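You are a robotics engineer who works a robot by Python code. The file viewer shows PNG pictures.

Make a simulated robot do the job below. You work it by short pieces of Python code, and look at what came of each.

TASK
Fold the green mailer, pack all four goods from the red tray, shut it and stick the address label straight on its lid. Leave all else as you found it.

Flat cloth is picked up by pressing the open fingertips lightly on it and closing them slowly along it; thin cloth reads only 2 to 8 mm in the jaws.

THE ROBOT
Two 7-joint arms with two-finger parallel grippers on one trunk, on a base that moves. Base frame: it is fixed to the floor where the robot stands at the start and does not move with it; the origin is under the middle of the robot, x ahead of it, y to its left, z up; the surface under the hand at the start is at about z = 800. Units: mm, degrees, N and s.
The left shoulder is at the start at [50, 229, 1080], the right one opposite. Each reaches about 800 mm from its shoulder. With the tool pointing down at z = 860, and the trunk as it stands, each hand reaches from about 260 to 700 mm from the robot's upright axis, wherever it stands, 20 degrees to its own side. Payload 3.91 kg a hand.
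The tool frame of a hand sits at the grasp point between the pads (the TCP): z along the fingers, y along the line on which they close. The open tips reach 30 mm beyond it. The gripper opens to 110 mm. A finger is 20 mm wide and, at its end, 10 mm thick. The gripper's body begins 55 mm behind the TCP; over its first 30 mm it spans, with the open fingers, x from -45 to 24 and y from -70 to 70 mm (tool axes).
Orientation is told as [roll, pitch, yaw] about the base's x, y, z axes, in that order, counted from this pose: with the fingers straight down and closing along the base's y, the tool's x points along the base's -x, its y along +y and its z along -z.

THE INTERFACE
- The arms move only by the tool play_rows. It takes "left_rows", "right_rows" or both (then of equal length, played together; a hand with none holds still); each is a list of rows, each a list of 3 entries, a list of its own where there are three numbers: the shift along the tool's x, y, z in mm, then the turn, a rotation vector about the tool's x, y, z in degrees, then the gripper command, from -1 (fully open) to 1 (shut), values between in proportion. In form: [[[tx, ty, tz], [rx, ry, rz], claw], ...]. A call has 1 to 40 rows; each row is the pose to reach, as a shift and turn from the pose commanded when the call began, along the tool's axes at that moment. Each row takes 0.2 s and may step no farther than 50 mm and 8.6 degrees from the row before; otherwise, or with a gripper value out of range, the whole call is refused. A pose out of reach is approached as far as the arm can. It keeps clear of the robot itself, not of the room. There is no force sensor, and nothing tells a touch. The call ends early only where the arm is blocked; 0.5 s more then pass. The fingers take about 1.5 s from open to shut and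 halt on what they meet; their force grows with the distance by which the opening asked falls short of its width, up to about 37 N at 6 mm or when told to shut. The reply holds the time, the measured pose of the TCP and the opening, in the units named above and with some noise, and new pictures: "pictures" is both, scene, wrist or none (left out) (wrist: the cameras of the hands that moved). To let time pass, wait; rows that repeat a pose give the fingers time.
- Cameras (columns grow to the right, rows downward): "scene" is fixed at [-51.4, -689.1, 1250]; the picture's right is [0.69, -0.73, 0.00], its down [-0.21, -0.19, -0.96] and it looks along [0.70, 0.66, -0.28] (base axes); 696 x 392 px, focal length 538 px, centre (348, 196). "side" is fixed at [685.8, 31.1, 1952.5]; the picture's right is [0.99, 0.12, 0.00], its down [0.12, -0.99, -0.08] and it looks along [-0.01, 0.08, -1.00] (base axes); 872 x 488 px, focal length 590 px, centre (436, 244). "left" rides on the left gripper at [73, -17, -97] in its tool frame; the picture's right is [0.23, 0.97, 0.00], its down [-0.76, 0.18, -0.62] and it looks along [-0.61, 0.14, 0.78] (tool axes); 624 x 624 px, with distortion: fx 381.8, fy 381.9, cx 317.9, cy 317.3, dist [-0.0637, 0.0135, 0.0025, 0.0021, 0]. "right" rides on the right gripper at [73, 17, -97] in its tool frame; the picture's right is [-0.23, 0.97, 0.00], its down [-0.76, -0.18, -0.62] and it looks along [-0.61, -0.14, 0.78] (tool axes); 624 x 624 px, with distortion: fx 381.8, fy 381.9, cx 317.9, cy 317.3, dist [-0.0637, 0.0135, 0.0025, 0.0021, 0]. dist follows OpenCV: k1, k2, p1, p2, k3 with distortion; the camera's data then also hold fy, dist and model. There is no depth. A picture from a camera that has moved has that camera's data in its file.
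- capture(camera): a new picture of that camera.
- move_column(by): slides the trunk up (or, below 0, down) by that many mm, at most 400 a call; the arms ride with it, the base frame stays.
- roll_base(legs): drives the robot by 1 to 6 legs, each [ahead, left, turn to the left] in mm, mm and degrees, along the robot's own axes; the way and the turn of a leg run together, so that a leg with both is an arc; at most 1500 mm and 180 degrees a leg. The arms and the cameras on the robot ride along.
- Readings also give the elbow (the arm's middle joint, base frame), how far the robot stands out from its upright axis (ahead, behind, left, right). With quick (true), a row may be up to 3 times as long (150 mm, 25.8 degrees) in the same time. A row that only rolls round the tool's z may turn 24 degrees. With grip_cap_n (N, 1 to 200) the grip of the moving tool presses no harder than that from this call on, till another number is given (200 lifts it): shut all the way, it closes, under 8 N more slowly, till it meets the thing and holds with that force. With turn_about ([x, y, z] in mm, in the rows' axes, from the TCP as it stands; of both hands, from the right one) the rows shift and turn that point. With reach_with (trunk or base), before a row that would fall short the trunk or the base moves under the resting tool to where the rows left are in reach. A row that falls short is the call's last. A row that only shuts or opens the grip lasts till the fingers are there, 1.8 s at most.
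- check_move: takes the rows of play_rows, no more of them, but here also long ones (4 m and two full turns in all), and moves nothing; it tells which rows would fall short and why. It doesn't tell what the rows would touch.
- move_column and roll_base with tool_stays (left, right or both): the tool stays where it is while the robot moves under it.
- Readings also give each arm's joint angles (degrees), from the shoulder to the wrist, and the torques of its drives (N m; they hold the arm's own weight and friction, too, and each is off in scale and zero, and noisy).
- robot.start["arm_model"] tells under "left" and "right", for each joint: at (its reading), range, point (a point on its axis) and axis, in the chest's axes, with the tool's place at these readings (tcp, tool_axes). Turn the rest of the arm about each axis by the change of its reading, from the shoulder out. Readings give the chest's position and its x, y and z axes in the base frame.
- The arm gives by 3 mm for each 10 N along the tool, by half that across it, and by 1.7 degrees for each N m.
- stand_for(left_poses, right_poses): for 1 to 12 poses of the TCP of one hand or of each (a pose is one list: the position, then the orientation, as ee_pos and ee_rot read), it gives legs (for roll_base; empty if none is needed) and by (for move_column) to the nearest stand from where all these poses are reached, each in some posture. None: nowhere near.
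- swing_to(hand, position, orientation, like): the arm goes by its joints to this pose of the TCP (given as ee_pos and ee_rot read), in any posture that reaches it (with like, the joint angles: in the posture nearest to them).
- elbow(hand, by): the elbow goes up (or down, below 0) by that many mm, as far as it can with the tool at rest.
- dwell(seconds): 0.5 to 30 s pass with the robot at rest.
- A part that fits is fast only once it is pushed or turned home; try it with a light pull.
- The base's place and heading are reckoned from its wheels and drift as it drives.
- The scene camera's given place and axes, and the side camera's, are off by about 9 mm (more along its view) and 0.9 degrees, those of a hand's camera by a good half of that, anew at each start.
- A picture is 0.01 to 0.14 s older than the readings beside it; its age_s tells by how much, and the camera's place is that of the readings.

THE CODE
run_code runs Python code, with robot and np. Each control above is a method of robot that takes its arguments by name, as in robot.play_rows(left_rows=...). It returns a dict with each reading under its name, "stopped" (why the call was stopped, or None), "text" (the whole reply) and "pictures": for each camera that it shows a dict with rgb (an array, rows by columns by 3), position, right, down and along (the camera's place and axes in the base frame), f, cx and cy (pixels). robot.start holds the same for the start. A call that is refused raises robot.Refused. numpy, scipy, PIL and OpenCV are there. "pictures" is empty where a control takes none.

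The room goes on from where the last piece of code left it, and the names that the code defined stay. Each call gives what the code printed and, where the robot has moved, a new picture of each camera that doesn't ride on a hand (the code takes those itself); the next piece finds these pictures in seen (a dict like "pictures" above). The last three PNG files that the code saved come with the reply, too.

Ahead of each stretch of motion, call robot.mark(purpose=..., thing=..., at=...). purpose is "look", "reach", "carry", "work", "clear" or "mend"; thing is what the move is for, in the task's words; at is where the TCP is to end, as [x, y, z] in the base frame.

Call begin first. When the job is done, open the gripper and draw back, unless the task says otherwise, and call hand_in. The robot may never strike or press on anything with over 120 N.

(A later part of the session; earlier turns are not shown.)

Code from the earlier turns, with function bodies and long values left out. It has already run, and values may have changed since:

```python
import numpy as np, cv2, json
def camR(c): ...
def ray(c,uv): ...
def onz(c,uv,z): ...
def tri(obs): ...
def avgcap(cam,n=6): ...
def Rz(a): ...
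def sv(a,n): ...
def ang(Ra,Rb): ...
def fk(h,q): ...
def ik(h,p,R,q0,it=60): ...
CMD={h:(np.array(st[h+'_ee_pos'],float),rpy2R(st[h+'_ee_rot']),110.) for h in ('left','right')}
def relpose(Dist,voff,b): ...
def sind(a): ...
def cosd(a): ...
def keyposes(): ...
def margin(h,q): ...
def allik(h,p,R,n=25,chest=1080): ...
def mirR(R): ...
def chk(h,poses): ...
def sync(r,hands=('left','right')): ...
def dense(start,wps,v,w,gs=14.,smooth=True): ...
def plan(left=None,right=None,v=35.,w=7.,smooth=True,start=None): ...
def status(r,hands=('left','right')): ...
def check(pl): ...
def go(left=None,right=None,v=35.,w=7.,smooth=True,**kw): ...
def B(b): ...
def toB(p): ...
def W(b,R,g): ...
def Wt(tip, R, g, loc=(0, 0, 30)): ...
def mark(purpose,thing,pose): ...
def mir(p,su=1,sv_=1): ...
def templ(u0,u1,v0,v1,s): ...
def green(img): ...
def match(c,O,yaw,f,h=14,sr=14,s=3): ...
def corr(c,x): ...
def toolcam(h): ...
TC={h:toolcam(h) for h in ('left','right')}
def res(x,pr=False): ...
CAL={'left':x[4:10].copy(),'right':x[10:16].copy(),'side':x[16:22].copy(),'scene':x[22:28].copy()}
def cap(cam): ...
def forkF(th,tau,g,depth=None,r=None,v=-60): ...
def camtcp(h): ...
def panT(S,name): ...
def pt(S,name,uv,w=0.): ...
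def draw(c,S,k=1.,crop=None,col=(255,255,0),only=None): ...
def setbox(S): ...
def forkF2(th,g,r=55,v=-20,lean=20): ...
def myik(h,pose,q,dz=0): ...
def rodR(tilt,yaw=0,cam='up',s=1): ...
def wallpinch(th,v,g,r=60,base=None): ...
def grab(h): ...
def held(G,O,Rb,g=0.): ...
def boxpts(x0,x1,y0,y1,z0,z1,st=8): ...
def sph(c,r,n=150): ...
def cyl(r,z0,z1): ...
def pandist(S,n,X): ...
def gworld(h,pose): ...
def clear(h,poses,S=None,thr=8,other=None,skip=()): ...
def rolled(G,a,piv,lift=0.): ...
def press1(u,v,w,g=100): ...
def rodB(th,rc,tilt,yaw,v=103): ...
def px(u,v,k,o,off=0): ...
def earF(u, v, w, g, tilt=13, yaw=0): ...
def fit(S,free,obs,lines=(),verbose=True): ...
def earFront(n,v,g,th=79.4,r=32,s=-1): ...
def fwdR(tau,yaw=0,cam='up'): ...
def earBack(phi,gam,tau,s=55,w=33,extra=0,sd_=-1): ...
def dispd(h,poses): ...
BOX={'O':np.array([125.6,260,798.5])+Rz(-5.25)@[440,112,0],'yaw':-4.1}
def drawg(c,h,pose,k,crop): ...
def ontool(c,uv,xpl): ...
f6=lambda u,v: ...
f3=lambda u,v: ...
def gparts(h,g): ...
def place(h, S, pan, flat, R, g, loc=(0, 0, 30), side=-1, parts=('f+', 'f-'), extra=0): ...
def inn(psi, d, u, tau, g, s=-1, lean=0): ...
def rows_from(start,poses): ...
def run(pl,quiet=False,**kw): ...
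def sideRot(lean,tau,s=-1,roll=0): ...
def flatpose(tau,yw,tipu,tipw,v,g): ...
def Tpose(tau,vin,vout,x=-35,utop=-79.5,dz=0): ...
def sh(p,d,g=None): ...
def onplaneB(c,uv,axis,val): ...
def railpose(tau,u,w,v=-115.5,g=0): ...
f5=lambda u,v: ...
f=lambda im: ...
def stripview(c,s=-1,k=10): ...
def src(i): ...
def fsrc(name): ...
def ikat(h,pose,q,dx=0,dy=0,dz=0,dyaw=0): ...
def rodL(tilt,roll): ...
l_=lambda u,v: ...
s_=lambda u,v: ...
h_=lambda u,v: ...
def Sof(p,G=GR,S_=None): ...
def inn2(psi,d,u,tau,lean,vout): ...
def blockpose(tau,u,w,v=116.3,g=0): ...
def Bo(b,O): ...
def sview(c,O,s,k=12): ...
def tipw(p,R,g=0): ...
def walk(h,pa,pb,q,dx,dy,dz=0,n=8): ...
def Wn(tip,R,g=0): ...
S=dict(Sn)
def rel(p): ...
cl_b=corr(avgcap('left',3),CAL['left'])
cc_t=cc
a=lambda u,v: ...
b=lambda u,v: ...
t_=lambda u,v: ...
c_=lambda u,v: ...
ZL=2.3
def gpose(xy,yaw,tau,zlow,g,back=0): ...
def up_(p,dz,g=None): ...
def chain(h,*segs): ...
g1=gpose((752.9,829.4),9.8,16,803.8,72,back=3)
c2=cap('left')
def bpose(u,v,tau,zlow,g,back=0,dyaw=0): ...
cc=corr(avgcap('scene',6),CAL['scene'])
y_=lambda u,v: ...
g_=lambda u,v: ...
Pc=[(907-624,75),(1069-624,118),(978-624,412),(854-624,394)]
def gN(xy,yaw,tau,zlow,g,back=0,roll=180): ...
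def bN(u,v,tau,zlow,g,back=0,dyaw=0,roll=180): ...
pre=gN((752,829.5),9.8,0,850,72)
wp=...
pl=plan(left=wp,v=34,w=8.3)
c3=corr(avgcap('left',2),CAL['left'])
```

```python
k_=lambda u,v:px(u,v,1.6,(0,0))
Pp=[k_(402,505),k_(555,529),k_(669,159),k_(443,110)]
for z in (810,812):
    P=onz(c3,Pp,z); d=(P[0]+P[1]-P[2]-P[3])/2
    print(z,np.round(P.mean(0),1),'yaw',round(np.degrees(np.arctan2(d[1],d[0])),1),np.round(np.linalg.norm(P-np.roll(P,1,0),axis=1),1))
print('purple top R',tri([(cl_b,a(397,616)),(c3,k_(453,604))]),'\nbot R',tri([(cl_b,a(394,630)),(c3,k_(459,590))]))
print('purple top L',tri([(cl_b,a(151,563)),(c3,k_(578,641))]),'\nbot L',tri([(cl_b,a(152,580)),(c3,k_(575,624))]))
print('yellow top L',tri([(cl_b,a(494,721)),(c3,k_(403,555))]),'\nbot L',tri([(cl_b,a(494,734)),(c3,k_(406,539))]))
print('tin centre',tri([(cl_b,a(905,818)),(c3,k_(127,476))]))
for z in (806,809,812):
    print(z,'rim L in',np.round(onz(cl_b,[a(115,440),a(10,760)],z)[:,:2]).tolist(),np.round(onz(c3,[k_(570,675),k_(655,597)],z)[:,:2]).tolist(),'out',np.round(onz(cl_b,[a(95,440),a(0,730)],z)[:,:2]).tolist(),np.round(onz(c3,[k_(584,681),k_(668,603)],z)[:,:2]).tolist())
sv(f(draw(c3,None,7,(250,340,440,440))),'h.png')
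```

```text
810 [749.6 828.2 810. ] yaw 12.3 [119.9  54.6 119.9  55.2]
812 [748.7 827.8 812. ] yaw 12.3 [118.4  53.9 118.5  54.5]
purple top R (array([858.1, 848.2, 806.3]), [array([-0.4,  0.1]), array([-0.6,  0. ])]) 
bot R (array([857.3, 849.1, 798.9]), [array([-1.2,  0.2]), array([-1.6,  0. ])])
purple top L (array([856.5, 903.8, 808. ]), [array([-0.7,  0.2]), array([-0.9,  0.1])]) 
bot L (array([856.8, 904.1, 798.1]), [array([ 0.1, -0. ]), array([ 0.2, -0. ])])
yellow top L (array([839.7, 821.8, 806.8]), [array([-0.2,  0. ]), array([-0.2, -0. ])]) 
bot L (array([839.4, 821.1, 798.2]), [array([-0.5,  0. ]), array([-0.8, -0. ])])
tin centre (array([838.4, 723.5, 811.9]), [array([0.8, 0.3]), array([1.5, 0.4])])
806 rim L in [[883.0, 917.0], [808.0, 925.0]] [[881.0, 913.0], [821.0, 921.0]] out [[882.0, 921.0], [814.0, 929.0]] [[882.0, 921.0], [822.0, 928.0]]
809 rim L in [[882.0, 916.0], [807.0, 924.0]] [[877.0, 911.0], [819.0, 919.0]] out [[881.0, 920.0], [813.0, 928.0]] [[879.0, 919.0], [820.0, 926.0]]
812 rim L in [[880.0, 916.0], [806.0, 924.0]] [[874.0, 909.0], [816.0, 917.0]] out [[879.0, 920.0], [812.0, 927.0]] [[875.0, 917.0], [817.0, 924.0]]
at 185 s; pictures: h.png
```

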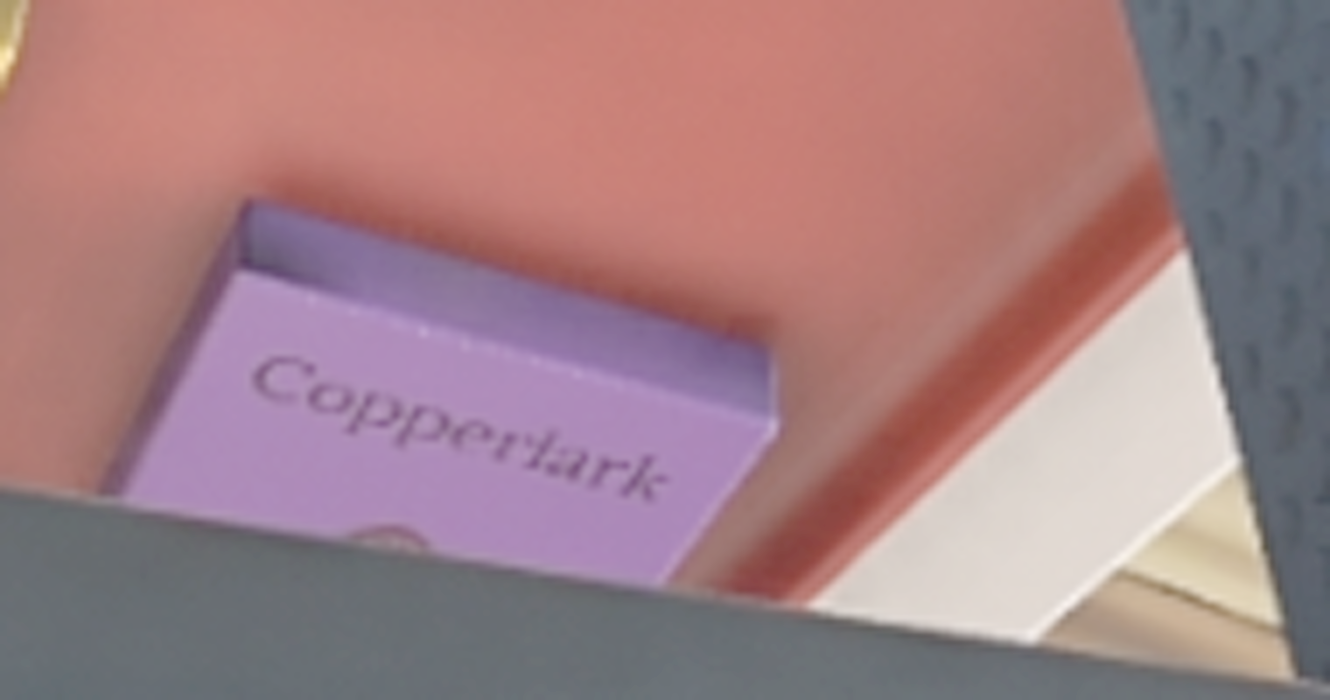

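```python
g1=gN((750.5,828.5),12,0,799.0,72)
pl=chain('left',([up_(g1,10)],22,5),([g1],6,5))
mark('reach','goods: Peru bar',g1)
r=run(pl)
r=run({'left':[up_(g1,0,0)]},grip_cap_n=25)
c2=cap('left')
mark('carry','goods: Peru bar',up_(g1,45,0))
r=run({'left':[up_(g1,z,0) for z in (5,13,27,45)]})
c1=cap('left')
sv(np.hstack([draw(c2,None),draw(c1,None)]),'h.png')
```

```text
t 186.2
  left box [-43.6 431.2  37.2] err [-0.2  0.8  4.4] rot [-0.1  0.1 -0.2] gap 72.3 q [76, 65, -86, 99, 83, -82, 52] tau [11.5, 0.96, 6.17, 0.62, -0.37, 0.29, 0.19]
t 187.3
  left box [-43.2 431.   37.3] err [0.2 0.6 4.5] rot [-0.1 -0.  -0.2] gap 54.3 q [76, 65, -86, 99, 83, -82, 52] tau [10.76, 1.02, 6.06, 0.39, 0.0, 0.23, 0.01]
t 189.1
  left box [-44.6 431.5  76.3] err [-1.1  1.1 -1.5] rot [-0.1 -0.  -0.2] gap 54.3 q [79, 66, -83, 101, 85, -88, 52] tau [13.87, 1.08, 8.52, 0.37, -0.06, 0.05, 0.07]
at 189 s; pictures: scene, side, h.png
```

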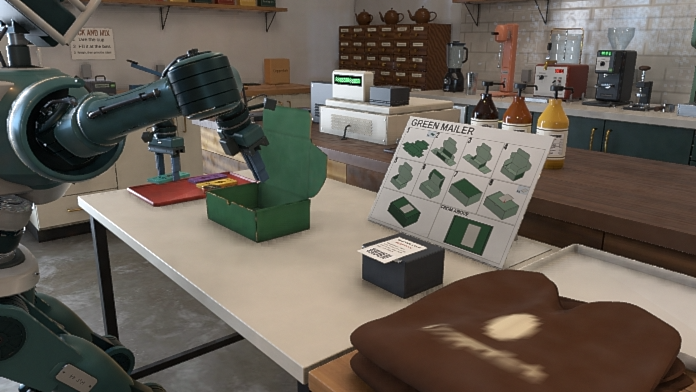

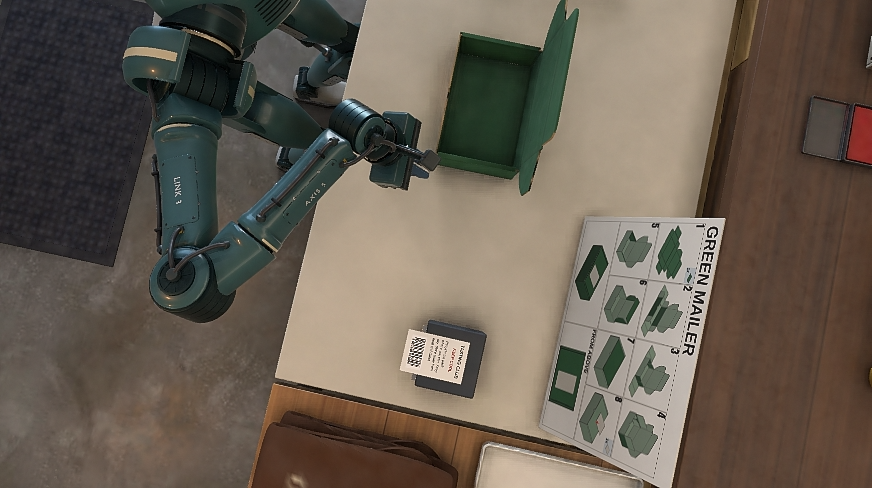

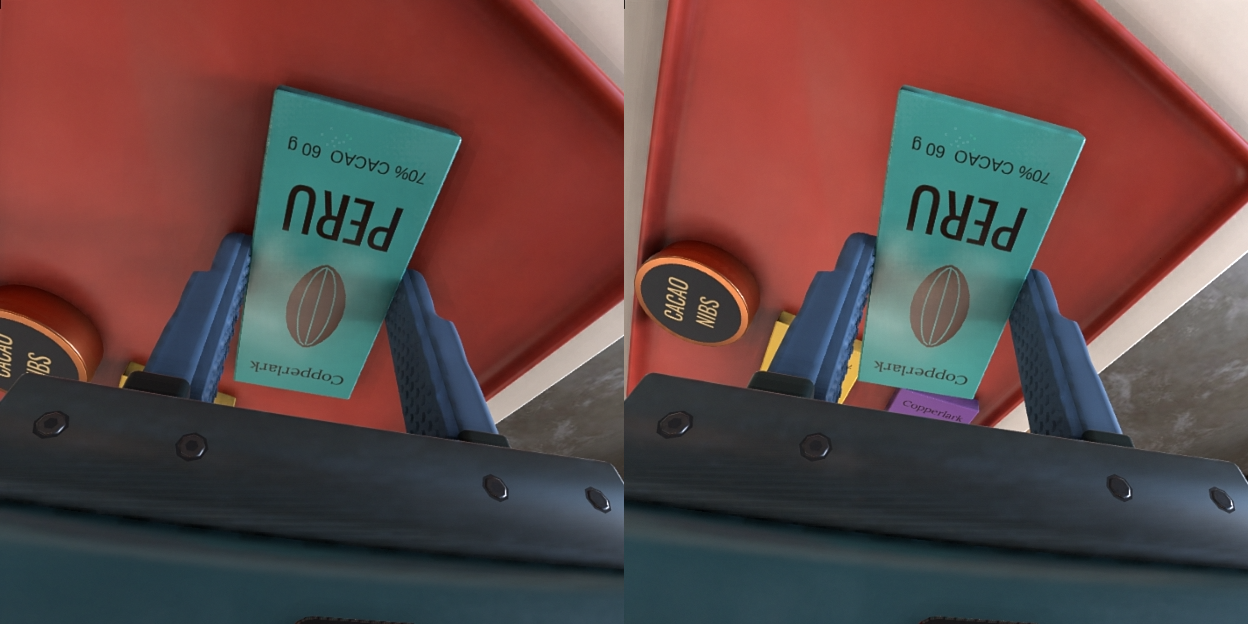

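```python
d1=bN(0,42,0,801.3,0)
pl=chain('left',([bN(-36,380,0,888,0,dyaw=13),bN(-12,210,0,905,0,dyaw=5),bN(-2,85,0,905,0),bN(0,44,0,885,0),up_(d1,45),up_(d1,10)],30,5),([d1],5,5))
print(len(pl['left']),clear('left',pl['left'],S,14,other=CMD['right'])); assert check(pl)
mark('carry','goods: Peru bar',d1)
r=run(pl); c1=cap('left')
sv(f(draw(c1,S)),'h.png')
```

```text
21 f+/base 2@20[17-20]; f-/base 2@20[17-20]; f+/table 5@20[18-20]; f-/table 5@20[18-20]
t 193.7
  left box [ 0.3 42.1 34.8] err [ 0.3  0.1 -0.3] rot [-0.1 -0.2  0.2] gap 54.3 q [80, 3, -89, 69, 80, -86, 67] tau [20.7, -1.22, 8.19, 0.71, 0.05, 0.03, -0.02]
at 194 s; pictures: scene, side, h.png
```

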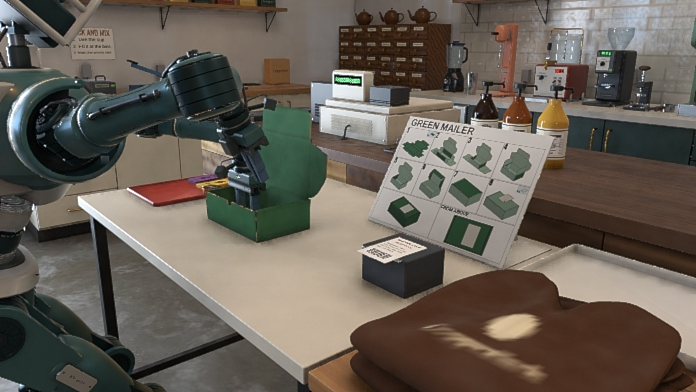

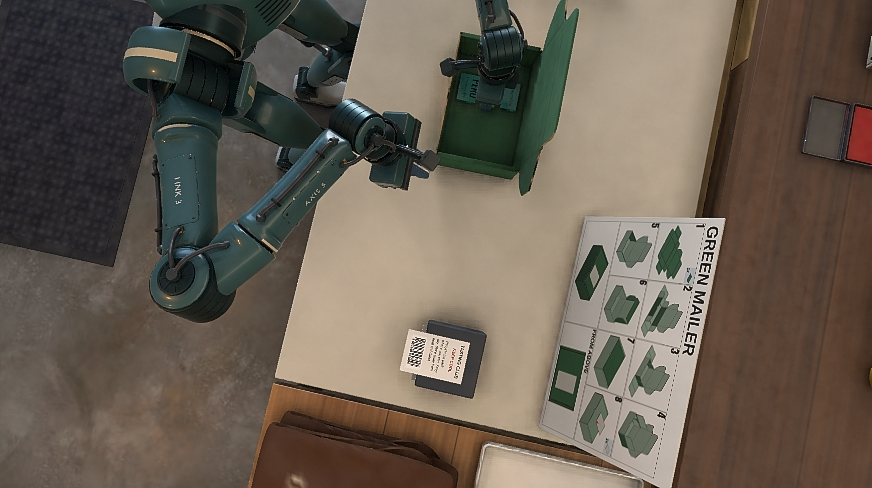

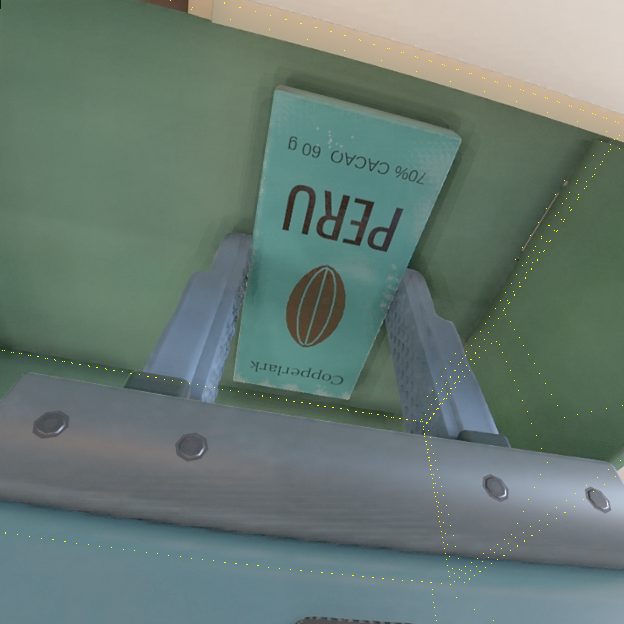

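```python
g2=gN((896.5,791),-3.3,0,802.0,70)
o1=up_(d1,0,68)
pl=chain('left',([up_(o1,8)],8,5),([up_(o1,55),bN(-3,60,0,900,70),bN(0,200,0,905,70),bN(55,335,0,880,70),up_(g2,38),up_(g2,12)],36,5),([g2],6,5))
pl['left']=[o1]+pl['left']
print(len(pl['left']),clear('left',pl['left'][3:],S,14,other=CMD['right'])); assert check(pl)
mark('clear','goods: Peru bar',up_(o1,55))
r=run({'left':pl['left'][:1]},quiet=True)
mark('reach','goods: Ghana bar',g2)
r=run({'left':pl['left'][1:]}); c1=cap('left')
sv(draw(c1,None),'h.png')
```

```text
25 f+/table 6@21[0-21]; f+/base 6@0[0-3]; f-/table 6@21[0-21]; f-/base 6@0[0-3]
t 200.3
  left box [106.3 406.6  36.4] err [1.1 1.1 0.6] rot [ 0.  -0.1 -0.2] gap 70.1 q [79, 36, -84, 54, 83, -85, 19] tau [19.3, 1.13, 6.44, 1.14, 0.08, 0.0, 0.05]
at 200 s; pictures: scene, side, h.png
```

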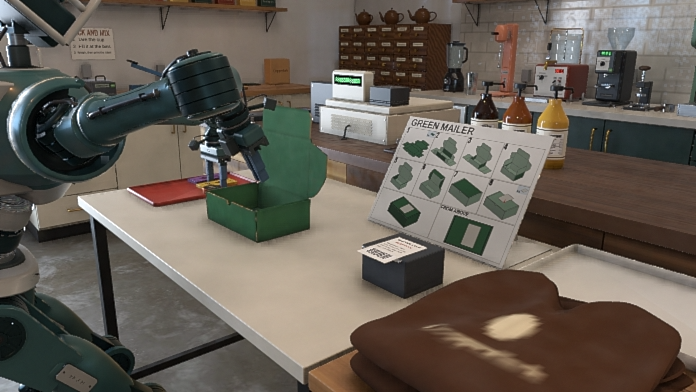

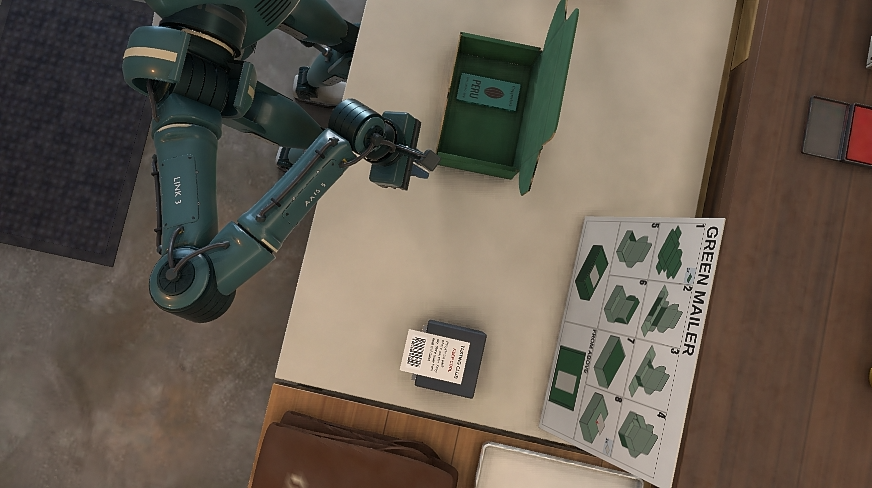

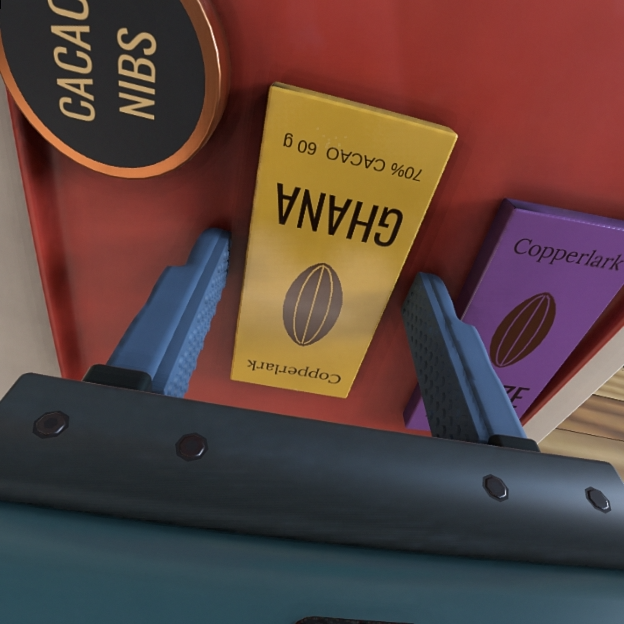

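```python
c_y=c1
r=run({'left':[up_(g2,0,0)]},grip_cap_n=25)
d2=bN(0,42,0,810.6,0)
pa=chain('left',([up_(g2,8,0)],5,5),([up_(g2,40,0)],18,5))
mark('carry','goods: Ghana bar',d2)
r=run(pa); c2=cap('left')
assert r['left_finger_gap']>50
pl=chain('left',([bN(55,340,0,880,0),bN(-4,225,0,903,0),bN(-4,85,0,905,0),bN(0,44,0,887,0),up_(d2,40),up_(d2,10)],32,5),([d2],5,5))
print(len(pl['left']),clear('left',pl['left'],S,14,other=CMD['right'])); assert check(pl)
print('bar front end',[np.round(toB(p[0])[:2]+[60,0]).tolist() for p in pl['left'][:10]])
r=run(pl); c1=cap('left')
sv(np.hstack([draw(c2,None),f(draw(c1,None))]),'h.png')
```

```text
t 201.4
  left box [106.2 406.6  36.5] err [1.  1.1 0.7] rot [ 0.  -0.2 -0.2] gap 54.4 q [79, 36, -84, 54, 83, -85, 19] tau [19.39, 0.92, 5.88, 0.77, 0.14, -0.06, 0.01]
t 202.7
  left box [103.5 407.   75.4] err [-1.6  1.6 -0.4] rot [-0.1 -0.   0. ] gap 54.4 q [84, 37, -85, 56, 85, -88, 20] tau [22.19, 0.58, 7.48, 0.74, 0.04, -0.03, -0.05]
19 f+/base 11@18[18-18]; f-/base 11@18[18-18]
bar front end [[156.0, 395.0], [138.0, 373.0], [121.0, 349.0], [104.0, 324.0], [86.0, 298.0], [69.0, 270.0], [58.0, 241.0], [56.0, 211.0], [56.0, 180.0], [56.0, 147.0]]
t 206.8
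  left box [-0.3 42.5 45.3] err [-0.3  0.5  0.9] rot [ 0.  -0.2  0.1] gap 54.4 q [81, 3, -89, 70, 81, -87, 67] tau [19.55, -0.6, 7.75, 1.29, -0.03, 0.08, 0.08]
at 207 s; pictures: scene, side, h.png
```

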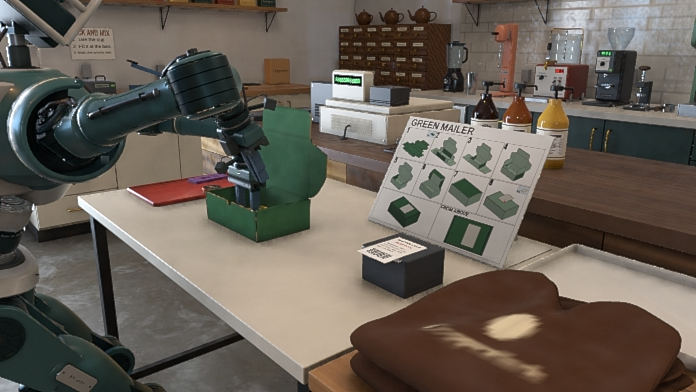

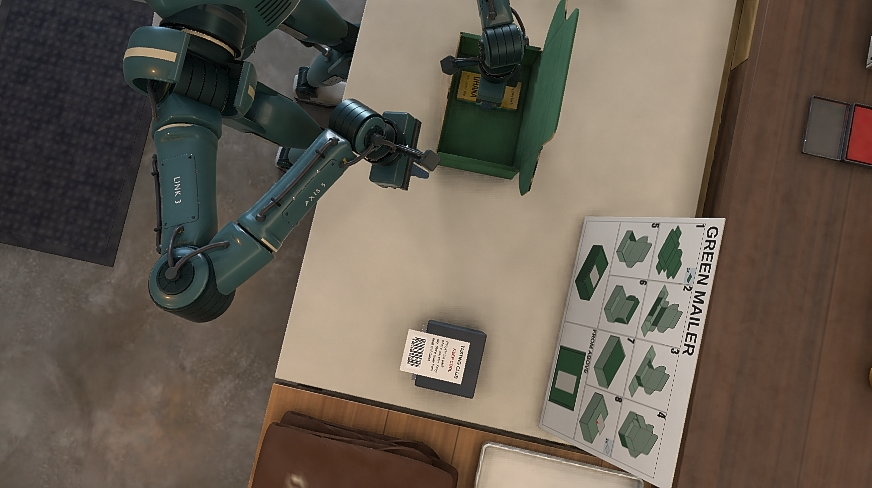

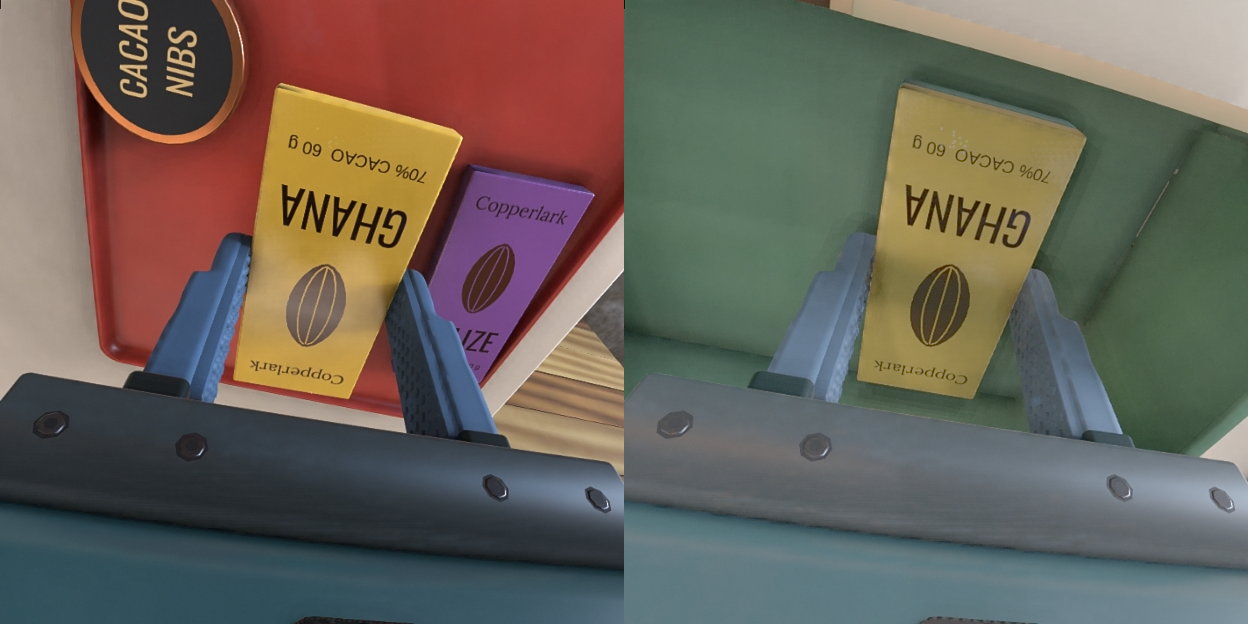

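```python
c_y2=c2
sv(np.hstack([f(draw(c_y2,None,4,(440,140,624,400))),f(draw(c_y,None,4,(470,180,624,440))),f(draw(cl_b,None,6.5,(195,0,300,160))[:1040])]),'h.png')
```

```text
at 207 s; pictures: none, as the robot has not moved
```

```python
sv(np.hstack([f(draw(c_y2,None,4,(440,140,624,400))),f(draw(c_y,None,4,(470,180,624,440))),f(draw(cl_b,None,6.5,(195,0,290,160))[:1040])]),'h.png')
```

```text
at 207 s; pictures: h.png
```

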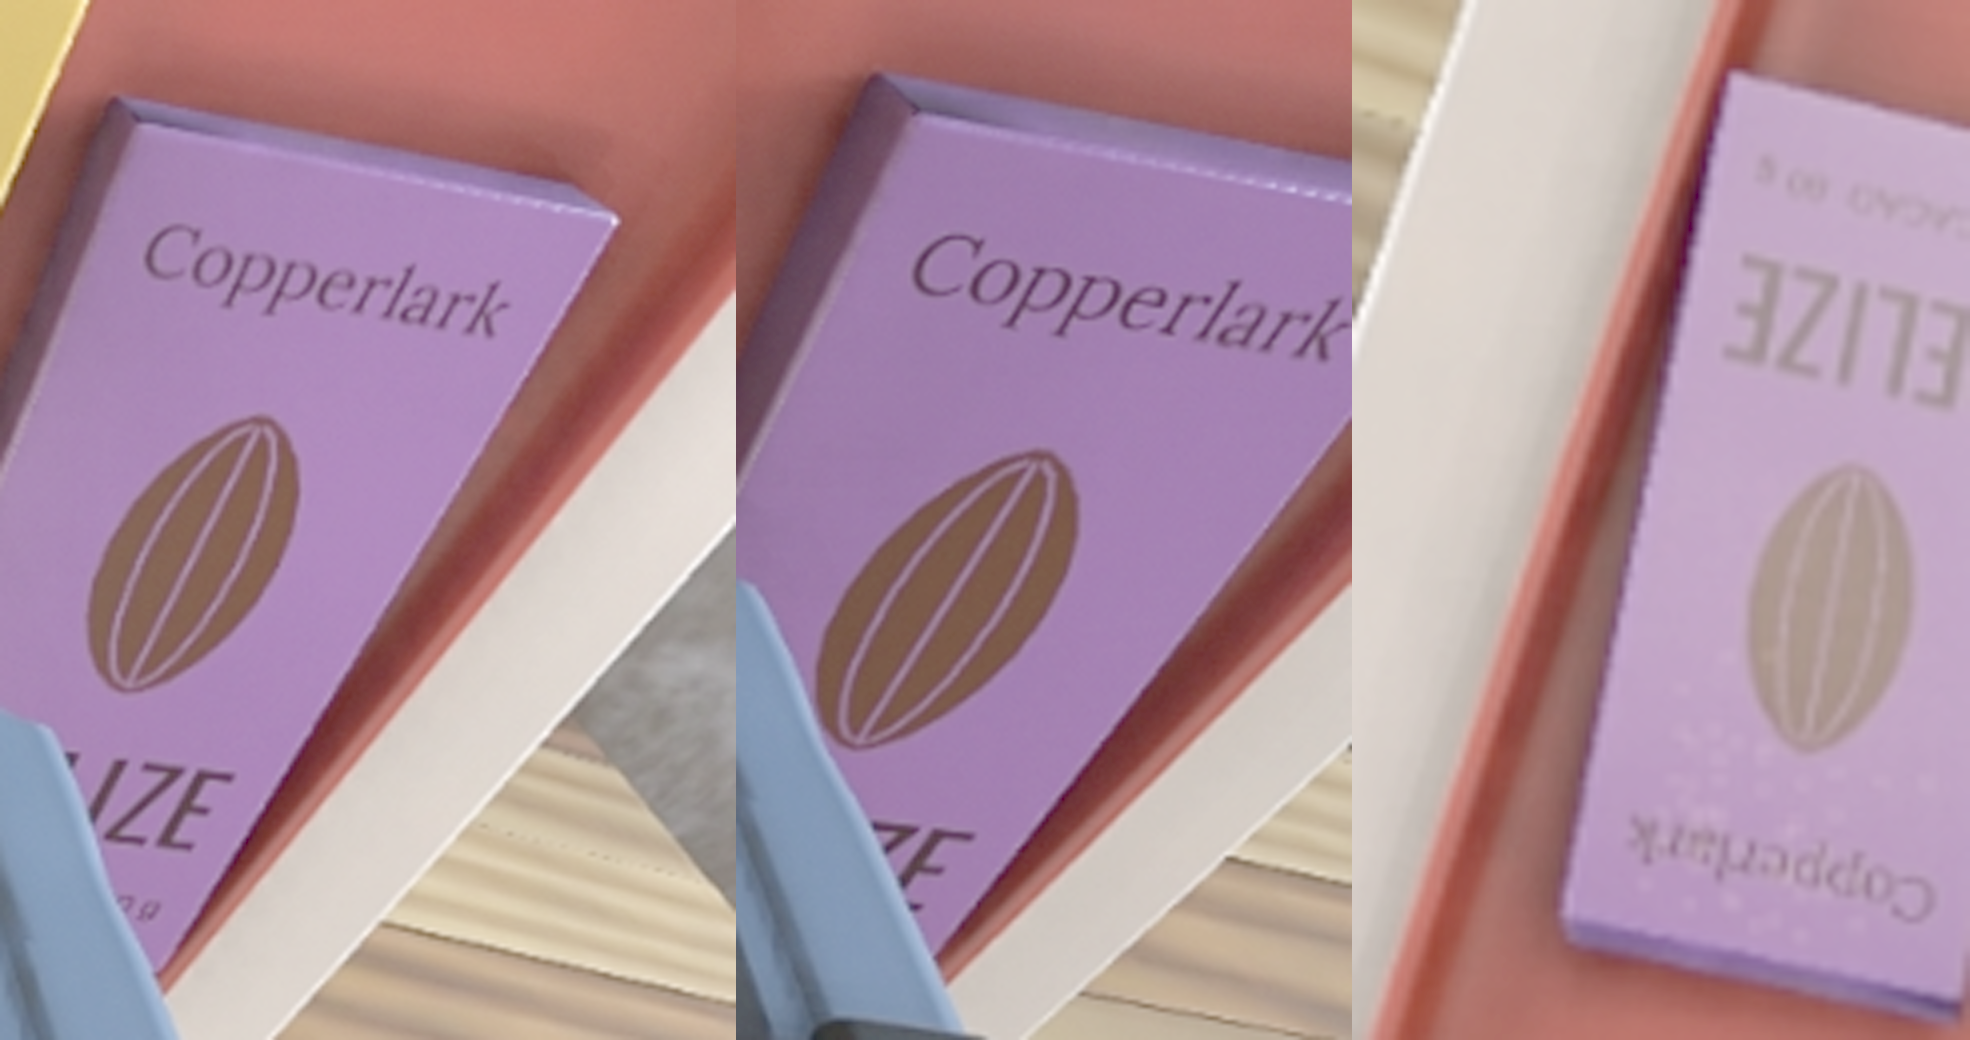

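```python
p_=lambda u,v:px(u,v,4,(440,140)); b_=lambda u,v:px(u,v,6.5,(195,0),1352)
for z in (809,811.5):
    print(z,'bar',np.round(onz(c_y2,[p_(135,122),p_(618,220),p_(160,970)],z)[:,:2],1).tolist(),'rim in',np.round(onz(c_y2,[p_(700,290),p_(545,490),p_(400,672)],z)[:,:2],1).tolist(),'out',np.round(onz(c_y2,[p_(735,290),p_(170,985)],z)[:,:2],1).tolist())
    print('   b: bar',np.round(onz(cl_b,[b_(1562,915),b_(1731,70)],z)[:,:2],1).tolist(),'rim in',np.round(onz(cl_b,[b_(1438,915),b_(1545,600)],z)[:,:2],1).tolist(),'out',np.round(onz(cl_b,[b_(1412,915),b_(1520,600)],z)[:,:2],1).tolist())
g3=gN((876,902.5+1.3-32),1.2,0,802.0,64)
o2=up_(d2,0,66)
pl=chain('left',([up_(o2,8)],8,5),([up_(o2,50),bN(-3,62,0,900,64),bN(0,210,0,903,64),bN(48,380,0,870,64,dyaw=4),up_(g3,26)],36,5))
print(len(pl['left']),clear('left',pl['left'][3:],S,14,other=CMD['right'])); assert check(pl)
mark('clear','goods: Ghana bar',up_(o2,50))
r=run({'left':[o2]},quiet=True)
mark('reach','goods: Belize bar',g3)
r=run(pl); c4=corr(avgcap('left',3),CAL['left'])
sv(np.hstack([f(draw(c4,None)),f(draw(c4,None,2.6,(330,120,624,360)))]),'h.png')
```

```text
809 bar [[854.8, 847.8], [854.2, 903.3], [974.2, 904.8]] rim in [[859.5, 917.2], [886.1, 914.6], [914.7, 911.3]] out [[858.7, 921.2], [977.1, 907.9]]
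   b: bar [[856.4, 903.5], [977.6, 905.2]] rim in [[852.7, 919.7], [898.4, 914.5]] out [[851.9, 923.1], [897.6, 917.7]]
811.5 bar [[854.3, 846.7], [853.6, 901.4], [971.7, 902.8]] rim in [[858.9, 915.1], [885.0, 912.4], [913.1, 909.2]] out [[858.1, 918.9], [974.6, 905.8]]
   b: bar [[855.5, 903.0], [975.8, 904.7]] rim in [[851.8, 919.1], [897.2, 913.9]] out [[851.0, 922.5], [896.4, 917.1]]
22 clear
t 212.9
  left box [ 78.9 486.1  61.8] err [ 1.   1.9 -0. ] rot [-0.1 -0.2 -0.2] gap 64.2 q [81, 47, -83, 59, 85, -87, 17] tau [19.35, 0.87, 6.84, 1.0, -0.06, 0.09, 0.08]
at 213 s; pictures: scene, side, h.png
```

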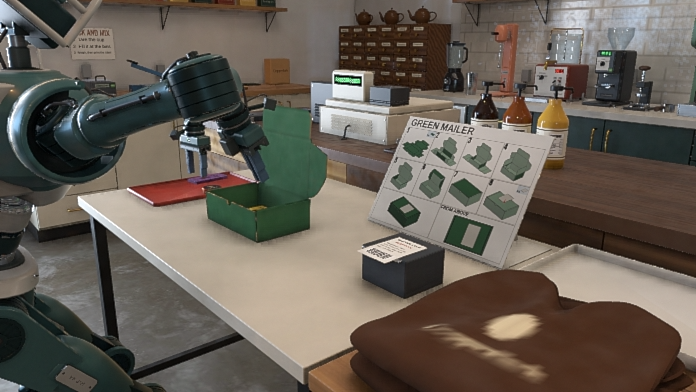

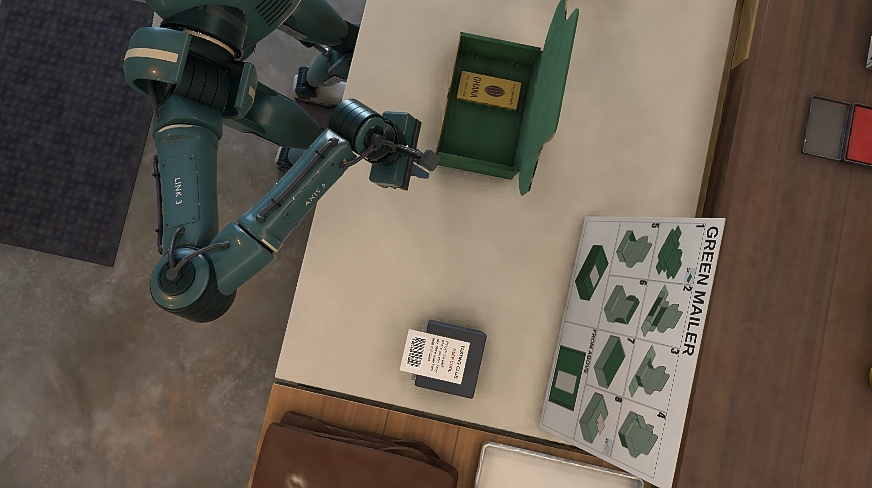

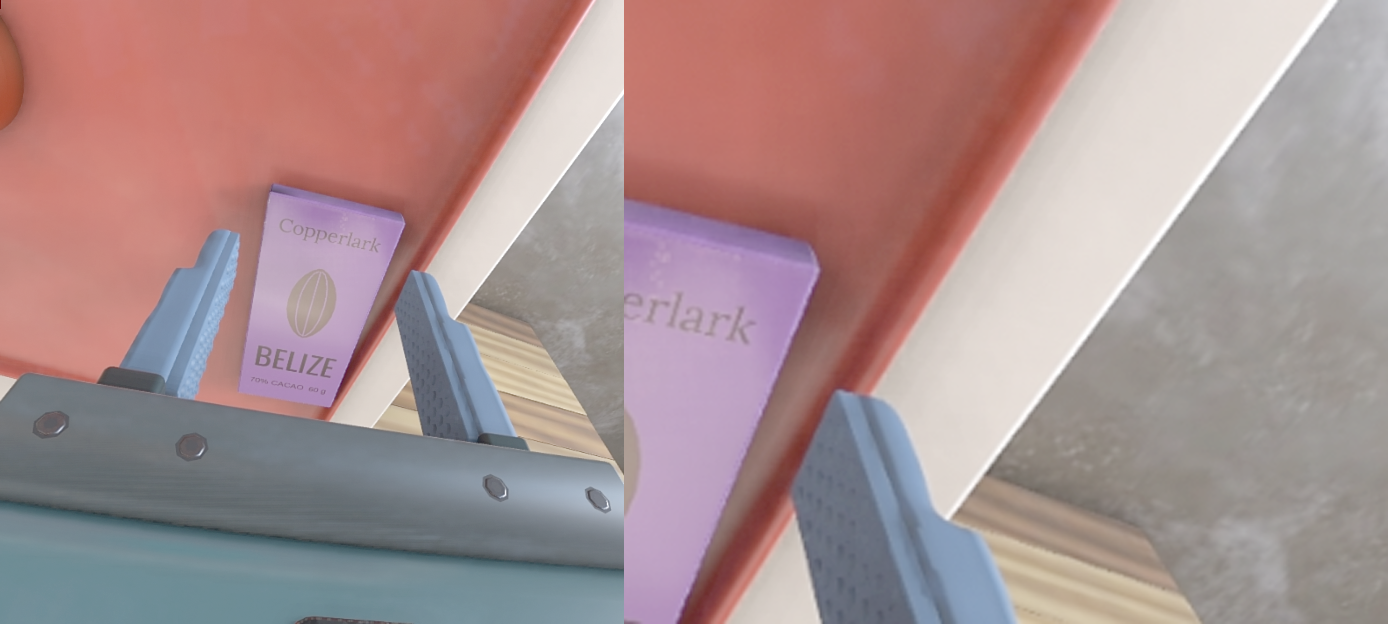

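```python
def ontool(c,h,uvs,z):
    c0=corr(TC[h],CAL[h]); Rc=camR(c0); 
    return None
raw=robot.capture(camera='left')['pictures']['left']; cn=corr(raw,CAL['left']); p_t,R_t=camtcp('left')
def tool_xy(uvs,z):
    d=ray(cn,uvs)@R_t; o=R_t.T@(cn['position']-p_t)
    return np.round(np.array([o+x*(z-o[2])/x[2] for x in d])[:,:2],1).tolist()
print('held ref',tool_xy([(277,91),(461,136),(349,399),(235,382)],20.7))
z4=lambda u,v:px(u,v,2.6,(330,120),624)
for z in (45,46.5):
    print(z,'bar',tool_xy([(270,192),z4(820,268),(334,407),(239,392)],z),'rim in',tool_xy([z4(1095,0),z4(880,350),z4(700,610)],z+1),'out',tool_xy([z4(1117,0),z4(896,360),z4(712,618)],z+1))
print(p_t,np.round(R_t[:,1],2))
```

```text
held ref [[59.5, -27.2], [60.5, 26.1], [-58.2, 26.8], [-59.6, -26.6]]
45 bar [[21.7, -25.8], [21.8, 28.1], [-95.3, 29.8], [-95.7, -25.4]] rim in [[66.3, 50.0], [10.4, 43.0], [-52.2, 31.7]] out [[67.0, 52.8], [9.3, 46.3], [-53.7, 34.7]]
46.5 bar [[21.1, -25.9], [21.2, 28.6], [-97.1, 30.3], [-97.5, -25.5]] rim in [[66.2, 50.7], [9.7, 43.7], [-53.6, 32.2]] out [[66.9, 53.6], [8.6, 47.0], [-55.1, 35.2]]
[876.5 873.6 857.4] [-0.  1. -0.]
at 213 s; pictures: none, as the robot has not moved
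```

```python
g3=(g3[0]+[-5,-2.2,0],g3[1],64.)
mark('reach','goods: Belize bar',g3)
r=run({'left':[up_(g3,19),up_(g3,14)]},quiet=True); p_t,R_t=camtcp('left'); print(p_t)
ey=(873.6-2.3-0.1)-p_t[1]; print('ey',ey)
if abs(ey)>0.5: g3=(g3[0]+[0,np.clip(ey,-1.5,1.5),0],g3[1],64.)
r=run({'left':[up_(g3,9),up_(g3,4),g3]}); p_t,R_t=camtcp('left'); print(p_t)
c5=cap('left')
sv(np.hstack([f(draw(c5,None)),f(draw(c5,None,2.6,(330,120,624,360)))]),'h.png')
```

```text
[871.2 871.3 846.9]
ey -0.1448695786408507
t 214.5
  left box [ 72.  482.7  37.2] err [-1.1  1.1  1.4] rot [ 0.  -0.2 -0.2] gap 64.2 q [78, 48, -84, 60, 85, -83, 18] tau [17.18, 0.7, 6.81, 0.3, -0.12, 0.23, 0.0]
[870.6 870.9 832.9]
at 215 s; pictures: scene, side, h.png
```

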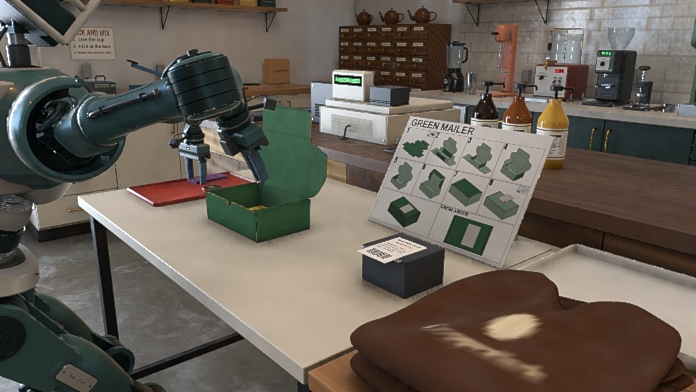

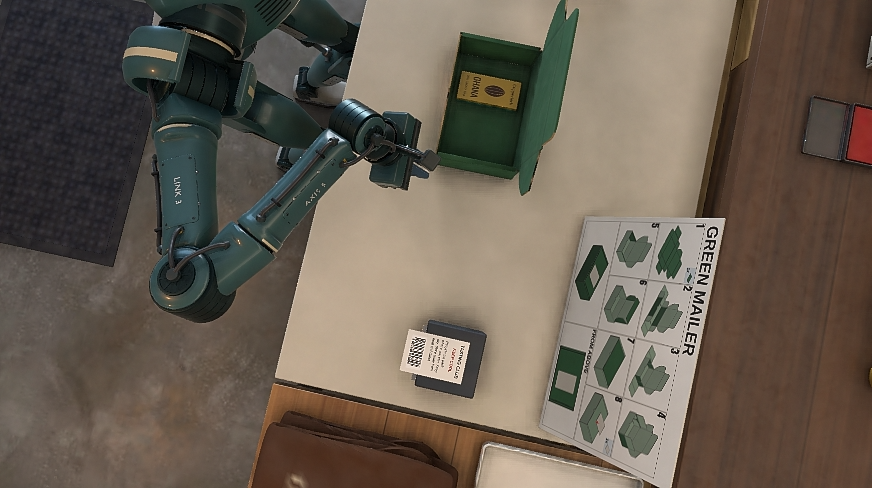

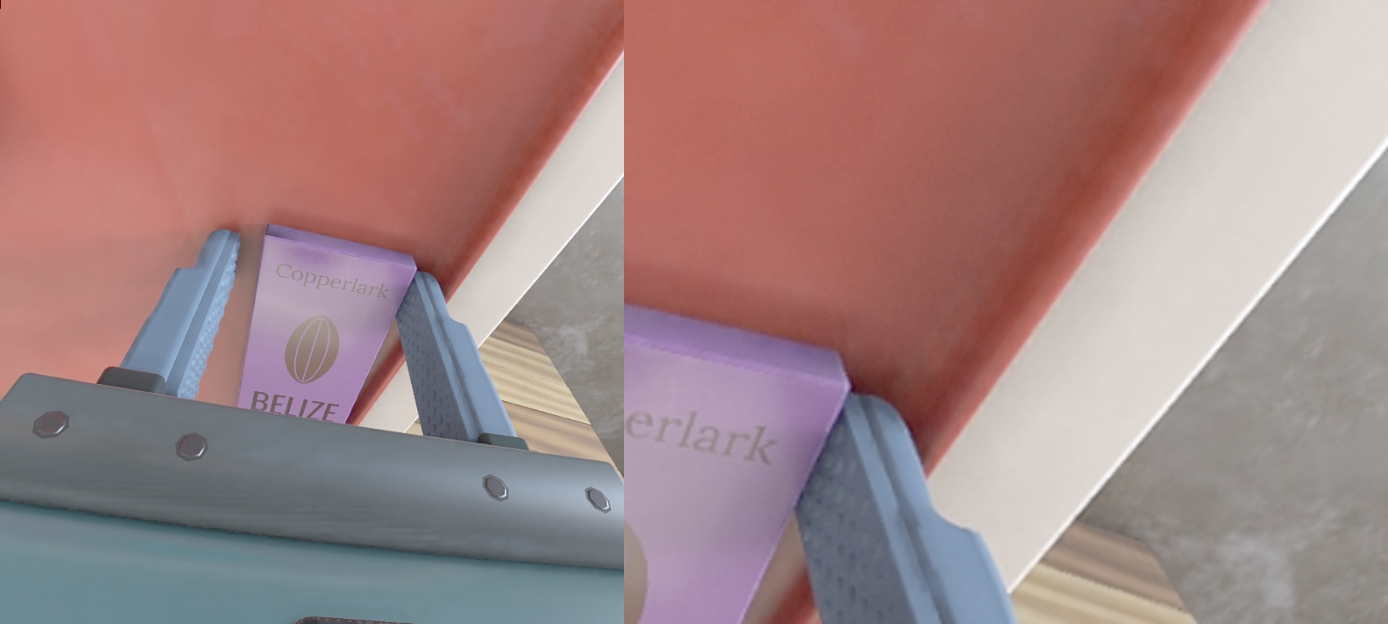

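```python
r=run({'left':[up_(g3,0,0)]},grip_cap_n=32); c5=cap('left')
d3=bN(0,42,0,820.0,0,back=44)
mark('carry','goods: Belize bar',d3)
g3b=(g3[0]+[0,-6,0],g3[1],0.)
pa=chain('left',([up_(g3,8,0)],5,5),([up_(g3b,40,0)],18,5))
r=run(pa); c2=cap('left')
sv(np.hstack([f(draw(c5,None)),f(draw(c2,None))]),'h.png')
```

```text
t 215.5
  left box [ 73.4 481.9  36. ] err [0.3 0.3 0.2] rot [ 0.  -0.2 -0.2] gap 54.3 q [79, 47, -84, 60, 85, -83, 18] tau [17.66, 1.45, 6.29, 1.03, 0.06, 0.06, 0.08]
t 216.8
  left box [ 73.2 475.   74.8] err [-0.3 -0.6 -1. ] rot [ 0.  -0.1 -0.2] gap 54.7 q [82, 48, -83, 62, 85, -88, 20] tau [19.85, 0.5, 7.47, 0.38, 0.01, 0.05, -0.04]
at 217 s; pictures: scene, side, h.png
```

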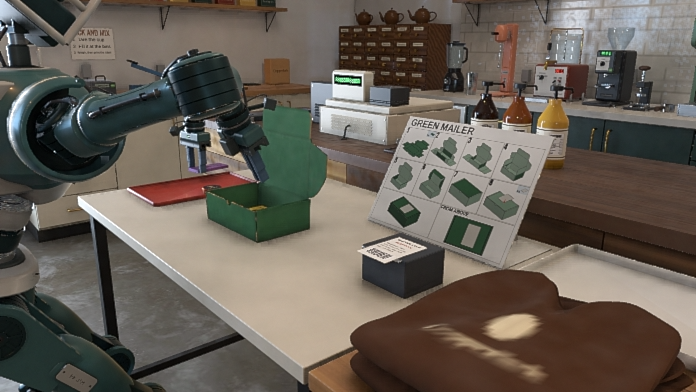

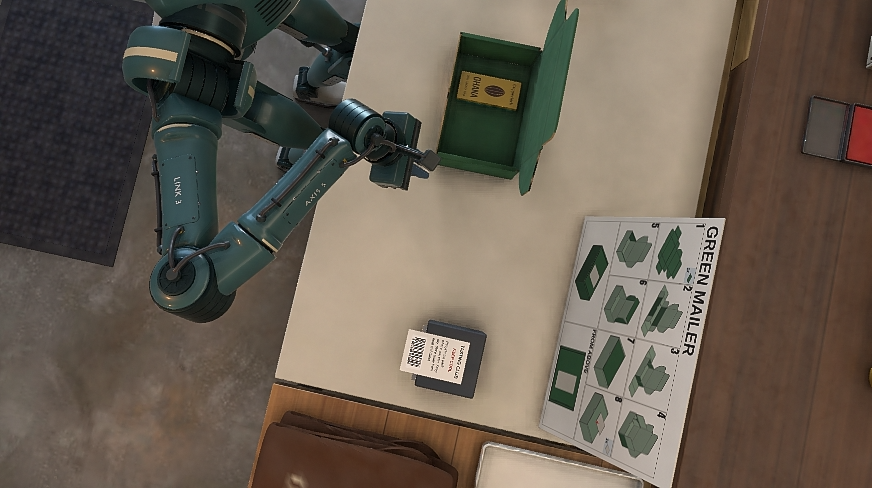

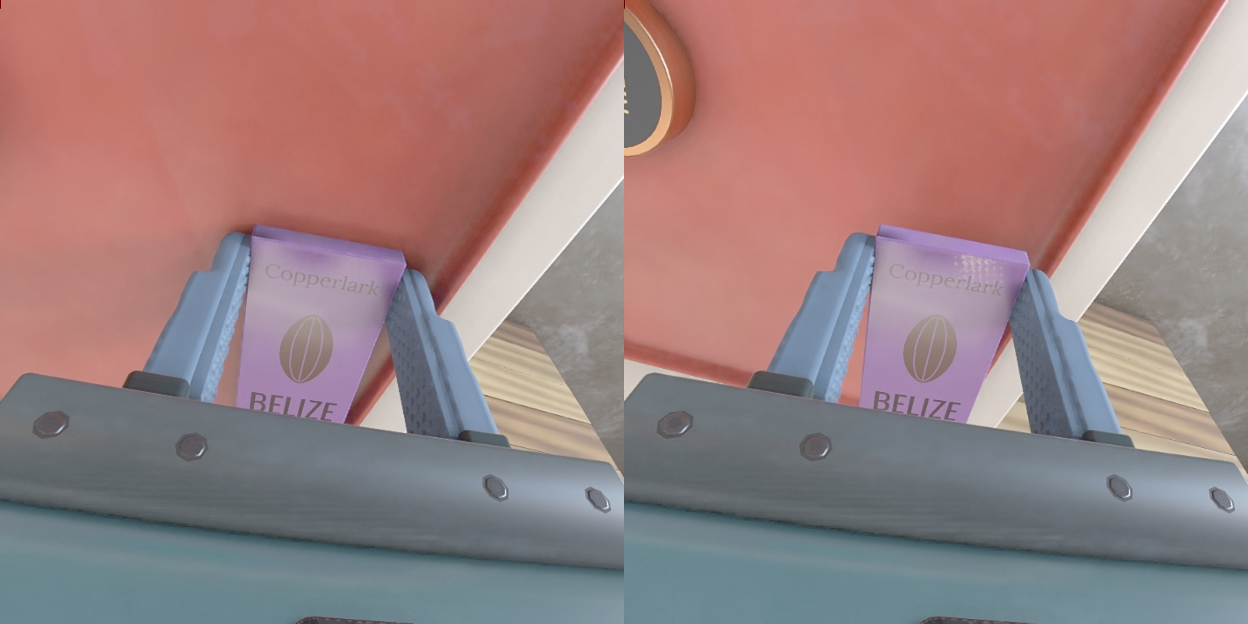

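```python
pl=chain('left',([bN(70,400,0,875,0,44,3),bN(-4,235,0,905,0,44),bN(-4,85,0,908,0,44),bN(0,44,0,890,0,44),up_(d3,36),up_(d3,10)],32,5),([d3],5,5))
print(len(pl['left']),clear('left',pl['left'],S,14,other=CMD['right'])); assert check(pl)
r=run(pl); c1=cap('left')
def circ(c,uvs,z):
    P=onz(c,uvs,z)[:,:2]; A=np.c_[2*P,np.ones(len(P))]; s=np.linalg.lstsq(A,(P**2).sum(1),rcond=None)[0]; return np.round(s[:2],1),round(2*np.sqrt(s[2]+s[:2]@s[:2]),1)
for z in (815,818,821,824):
    print(z,circ(cl_b,[a(905,691),a(1027,818),a(905,945),a(783,818)],z),circ(c_y2,[(74,20),(105,100),(172,143),(225,115),(244,55),(228,8)],z),circ(c_y,[(2,72),(60,148),(135,177),(200,145),(222,70),(200,5)],z))
sv(np.hstack([f(draw(c1,None)),draw(c_y2,None,2.4,(40,0,300,260))]),'h.png')
```

```text
21 clear
t 221.3
  left box [-43.3  43.   54.2] err [0.7 1.  0.4] rot [ 0.  -0.2  0.1] gap 54.7 q [81, 7, -89, 82, 81, -88, 76] tau [17.28, -1.22, 7.73, 0.61, 0.05, 0.04, -0.04]
815 (array([837.6, 724.9]), np.float64(58.4)) (array([834.7, 725.4]), np.float64(56.4)) (array([835.6, 724.2]), np.float64(58.3))
818 (array([836.6, 725.9]), np.float64(57.9)) (array([834.4, 726.5]), np.float64(55.3)) (array([835.1, 725.6]), np.float64(56.8))
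821 (array([835.6, 726.9]), np.float64(57.4)) (array([834.1, 727.5]), np.float64(54.2)) (array([834.7, 727. ]), np.float64(55.2))
824 (array([834.7, 727.9]), np.float64(56.9)) (array([833.7, 728.6]), np.float64(53.1)) (array([834.2, 728.4]), np.float64(53.7))
at 221 s; pictures: scene, side, h.png
```

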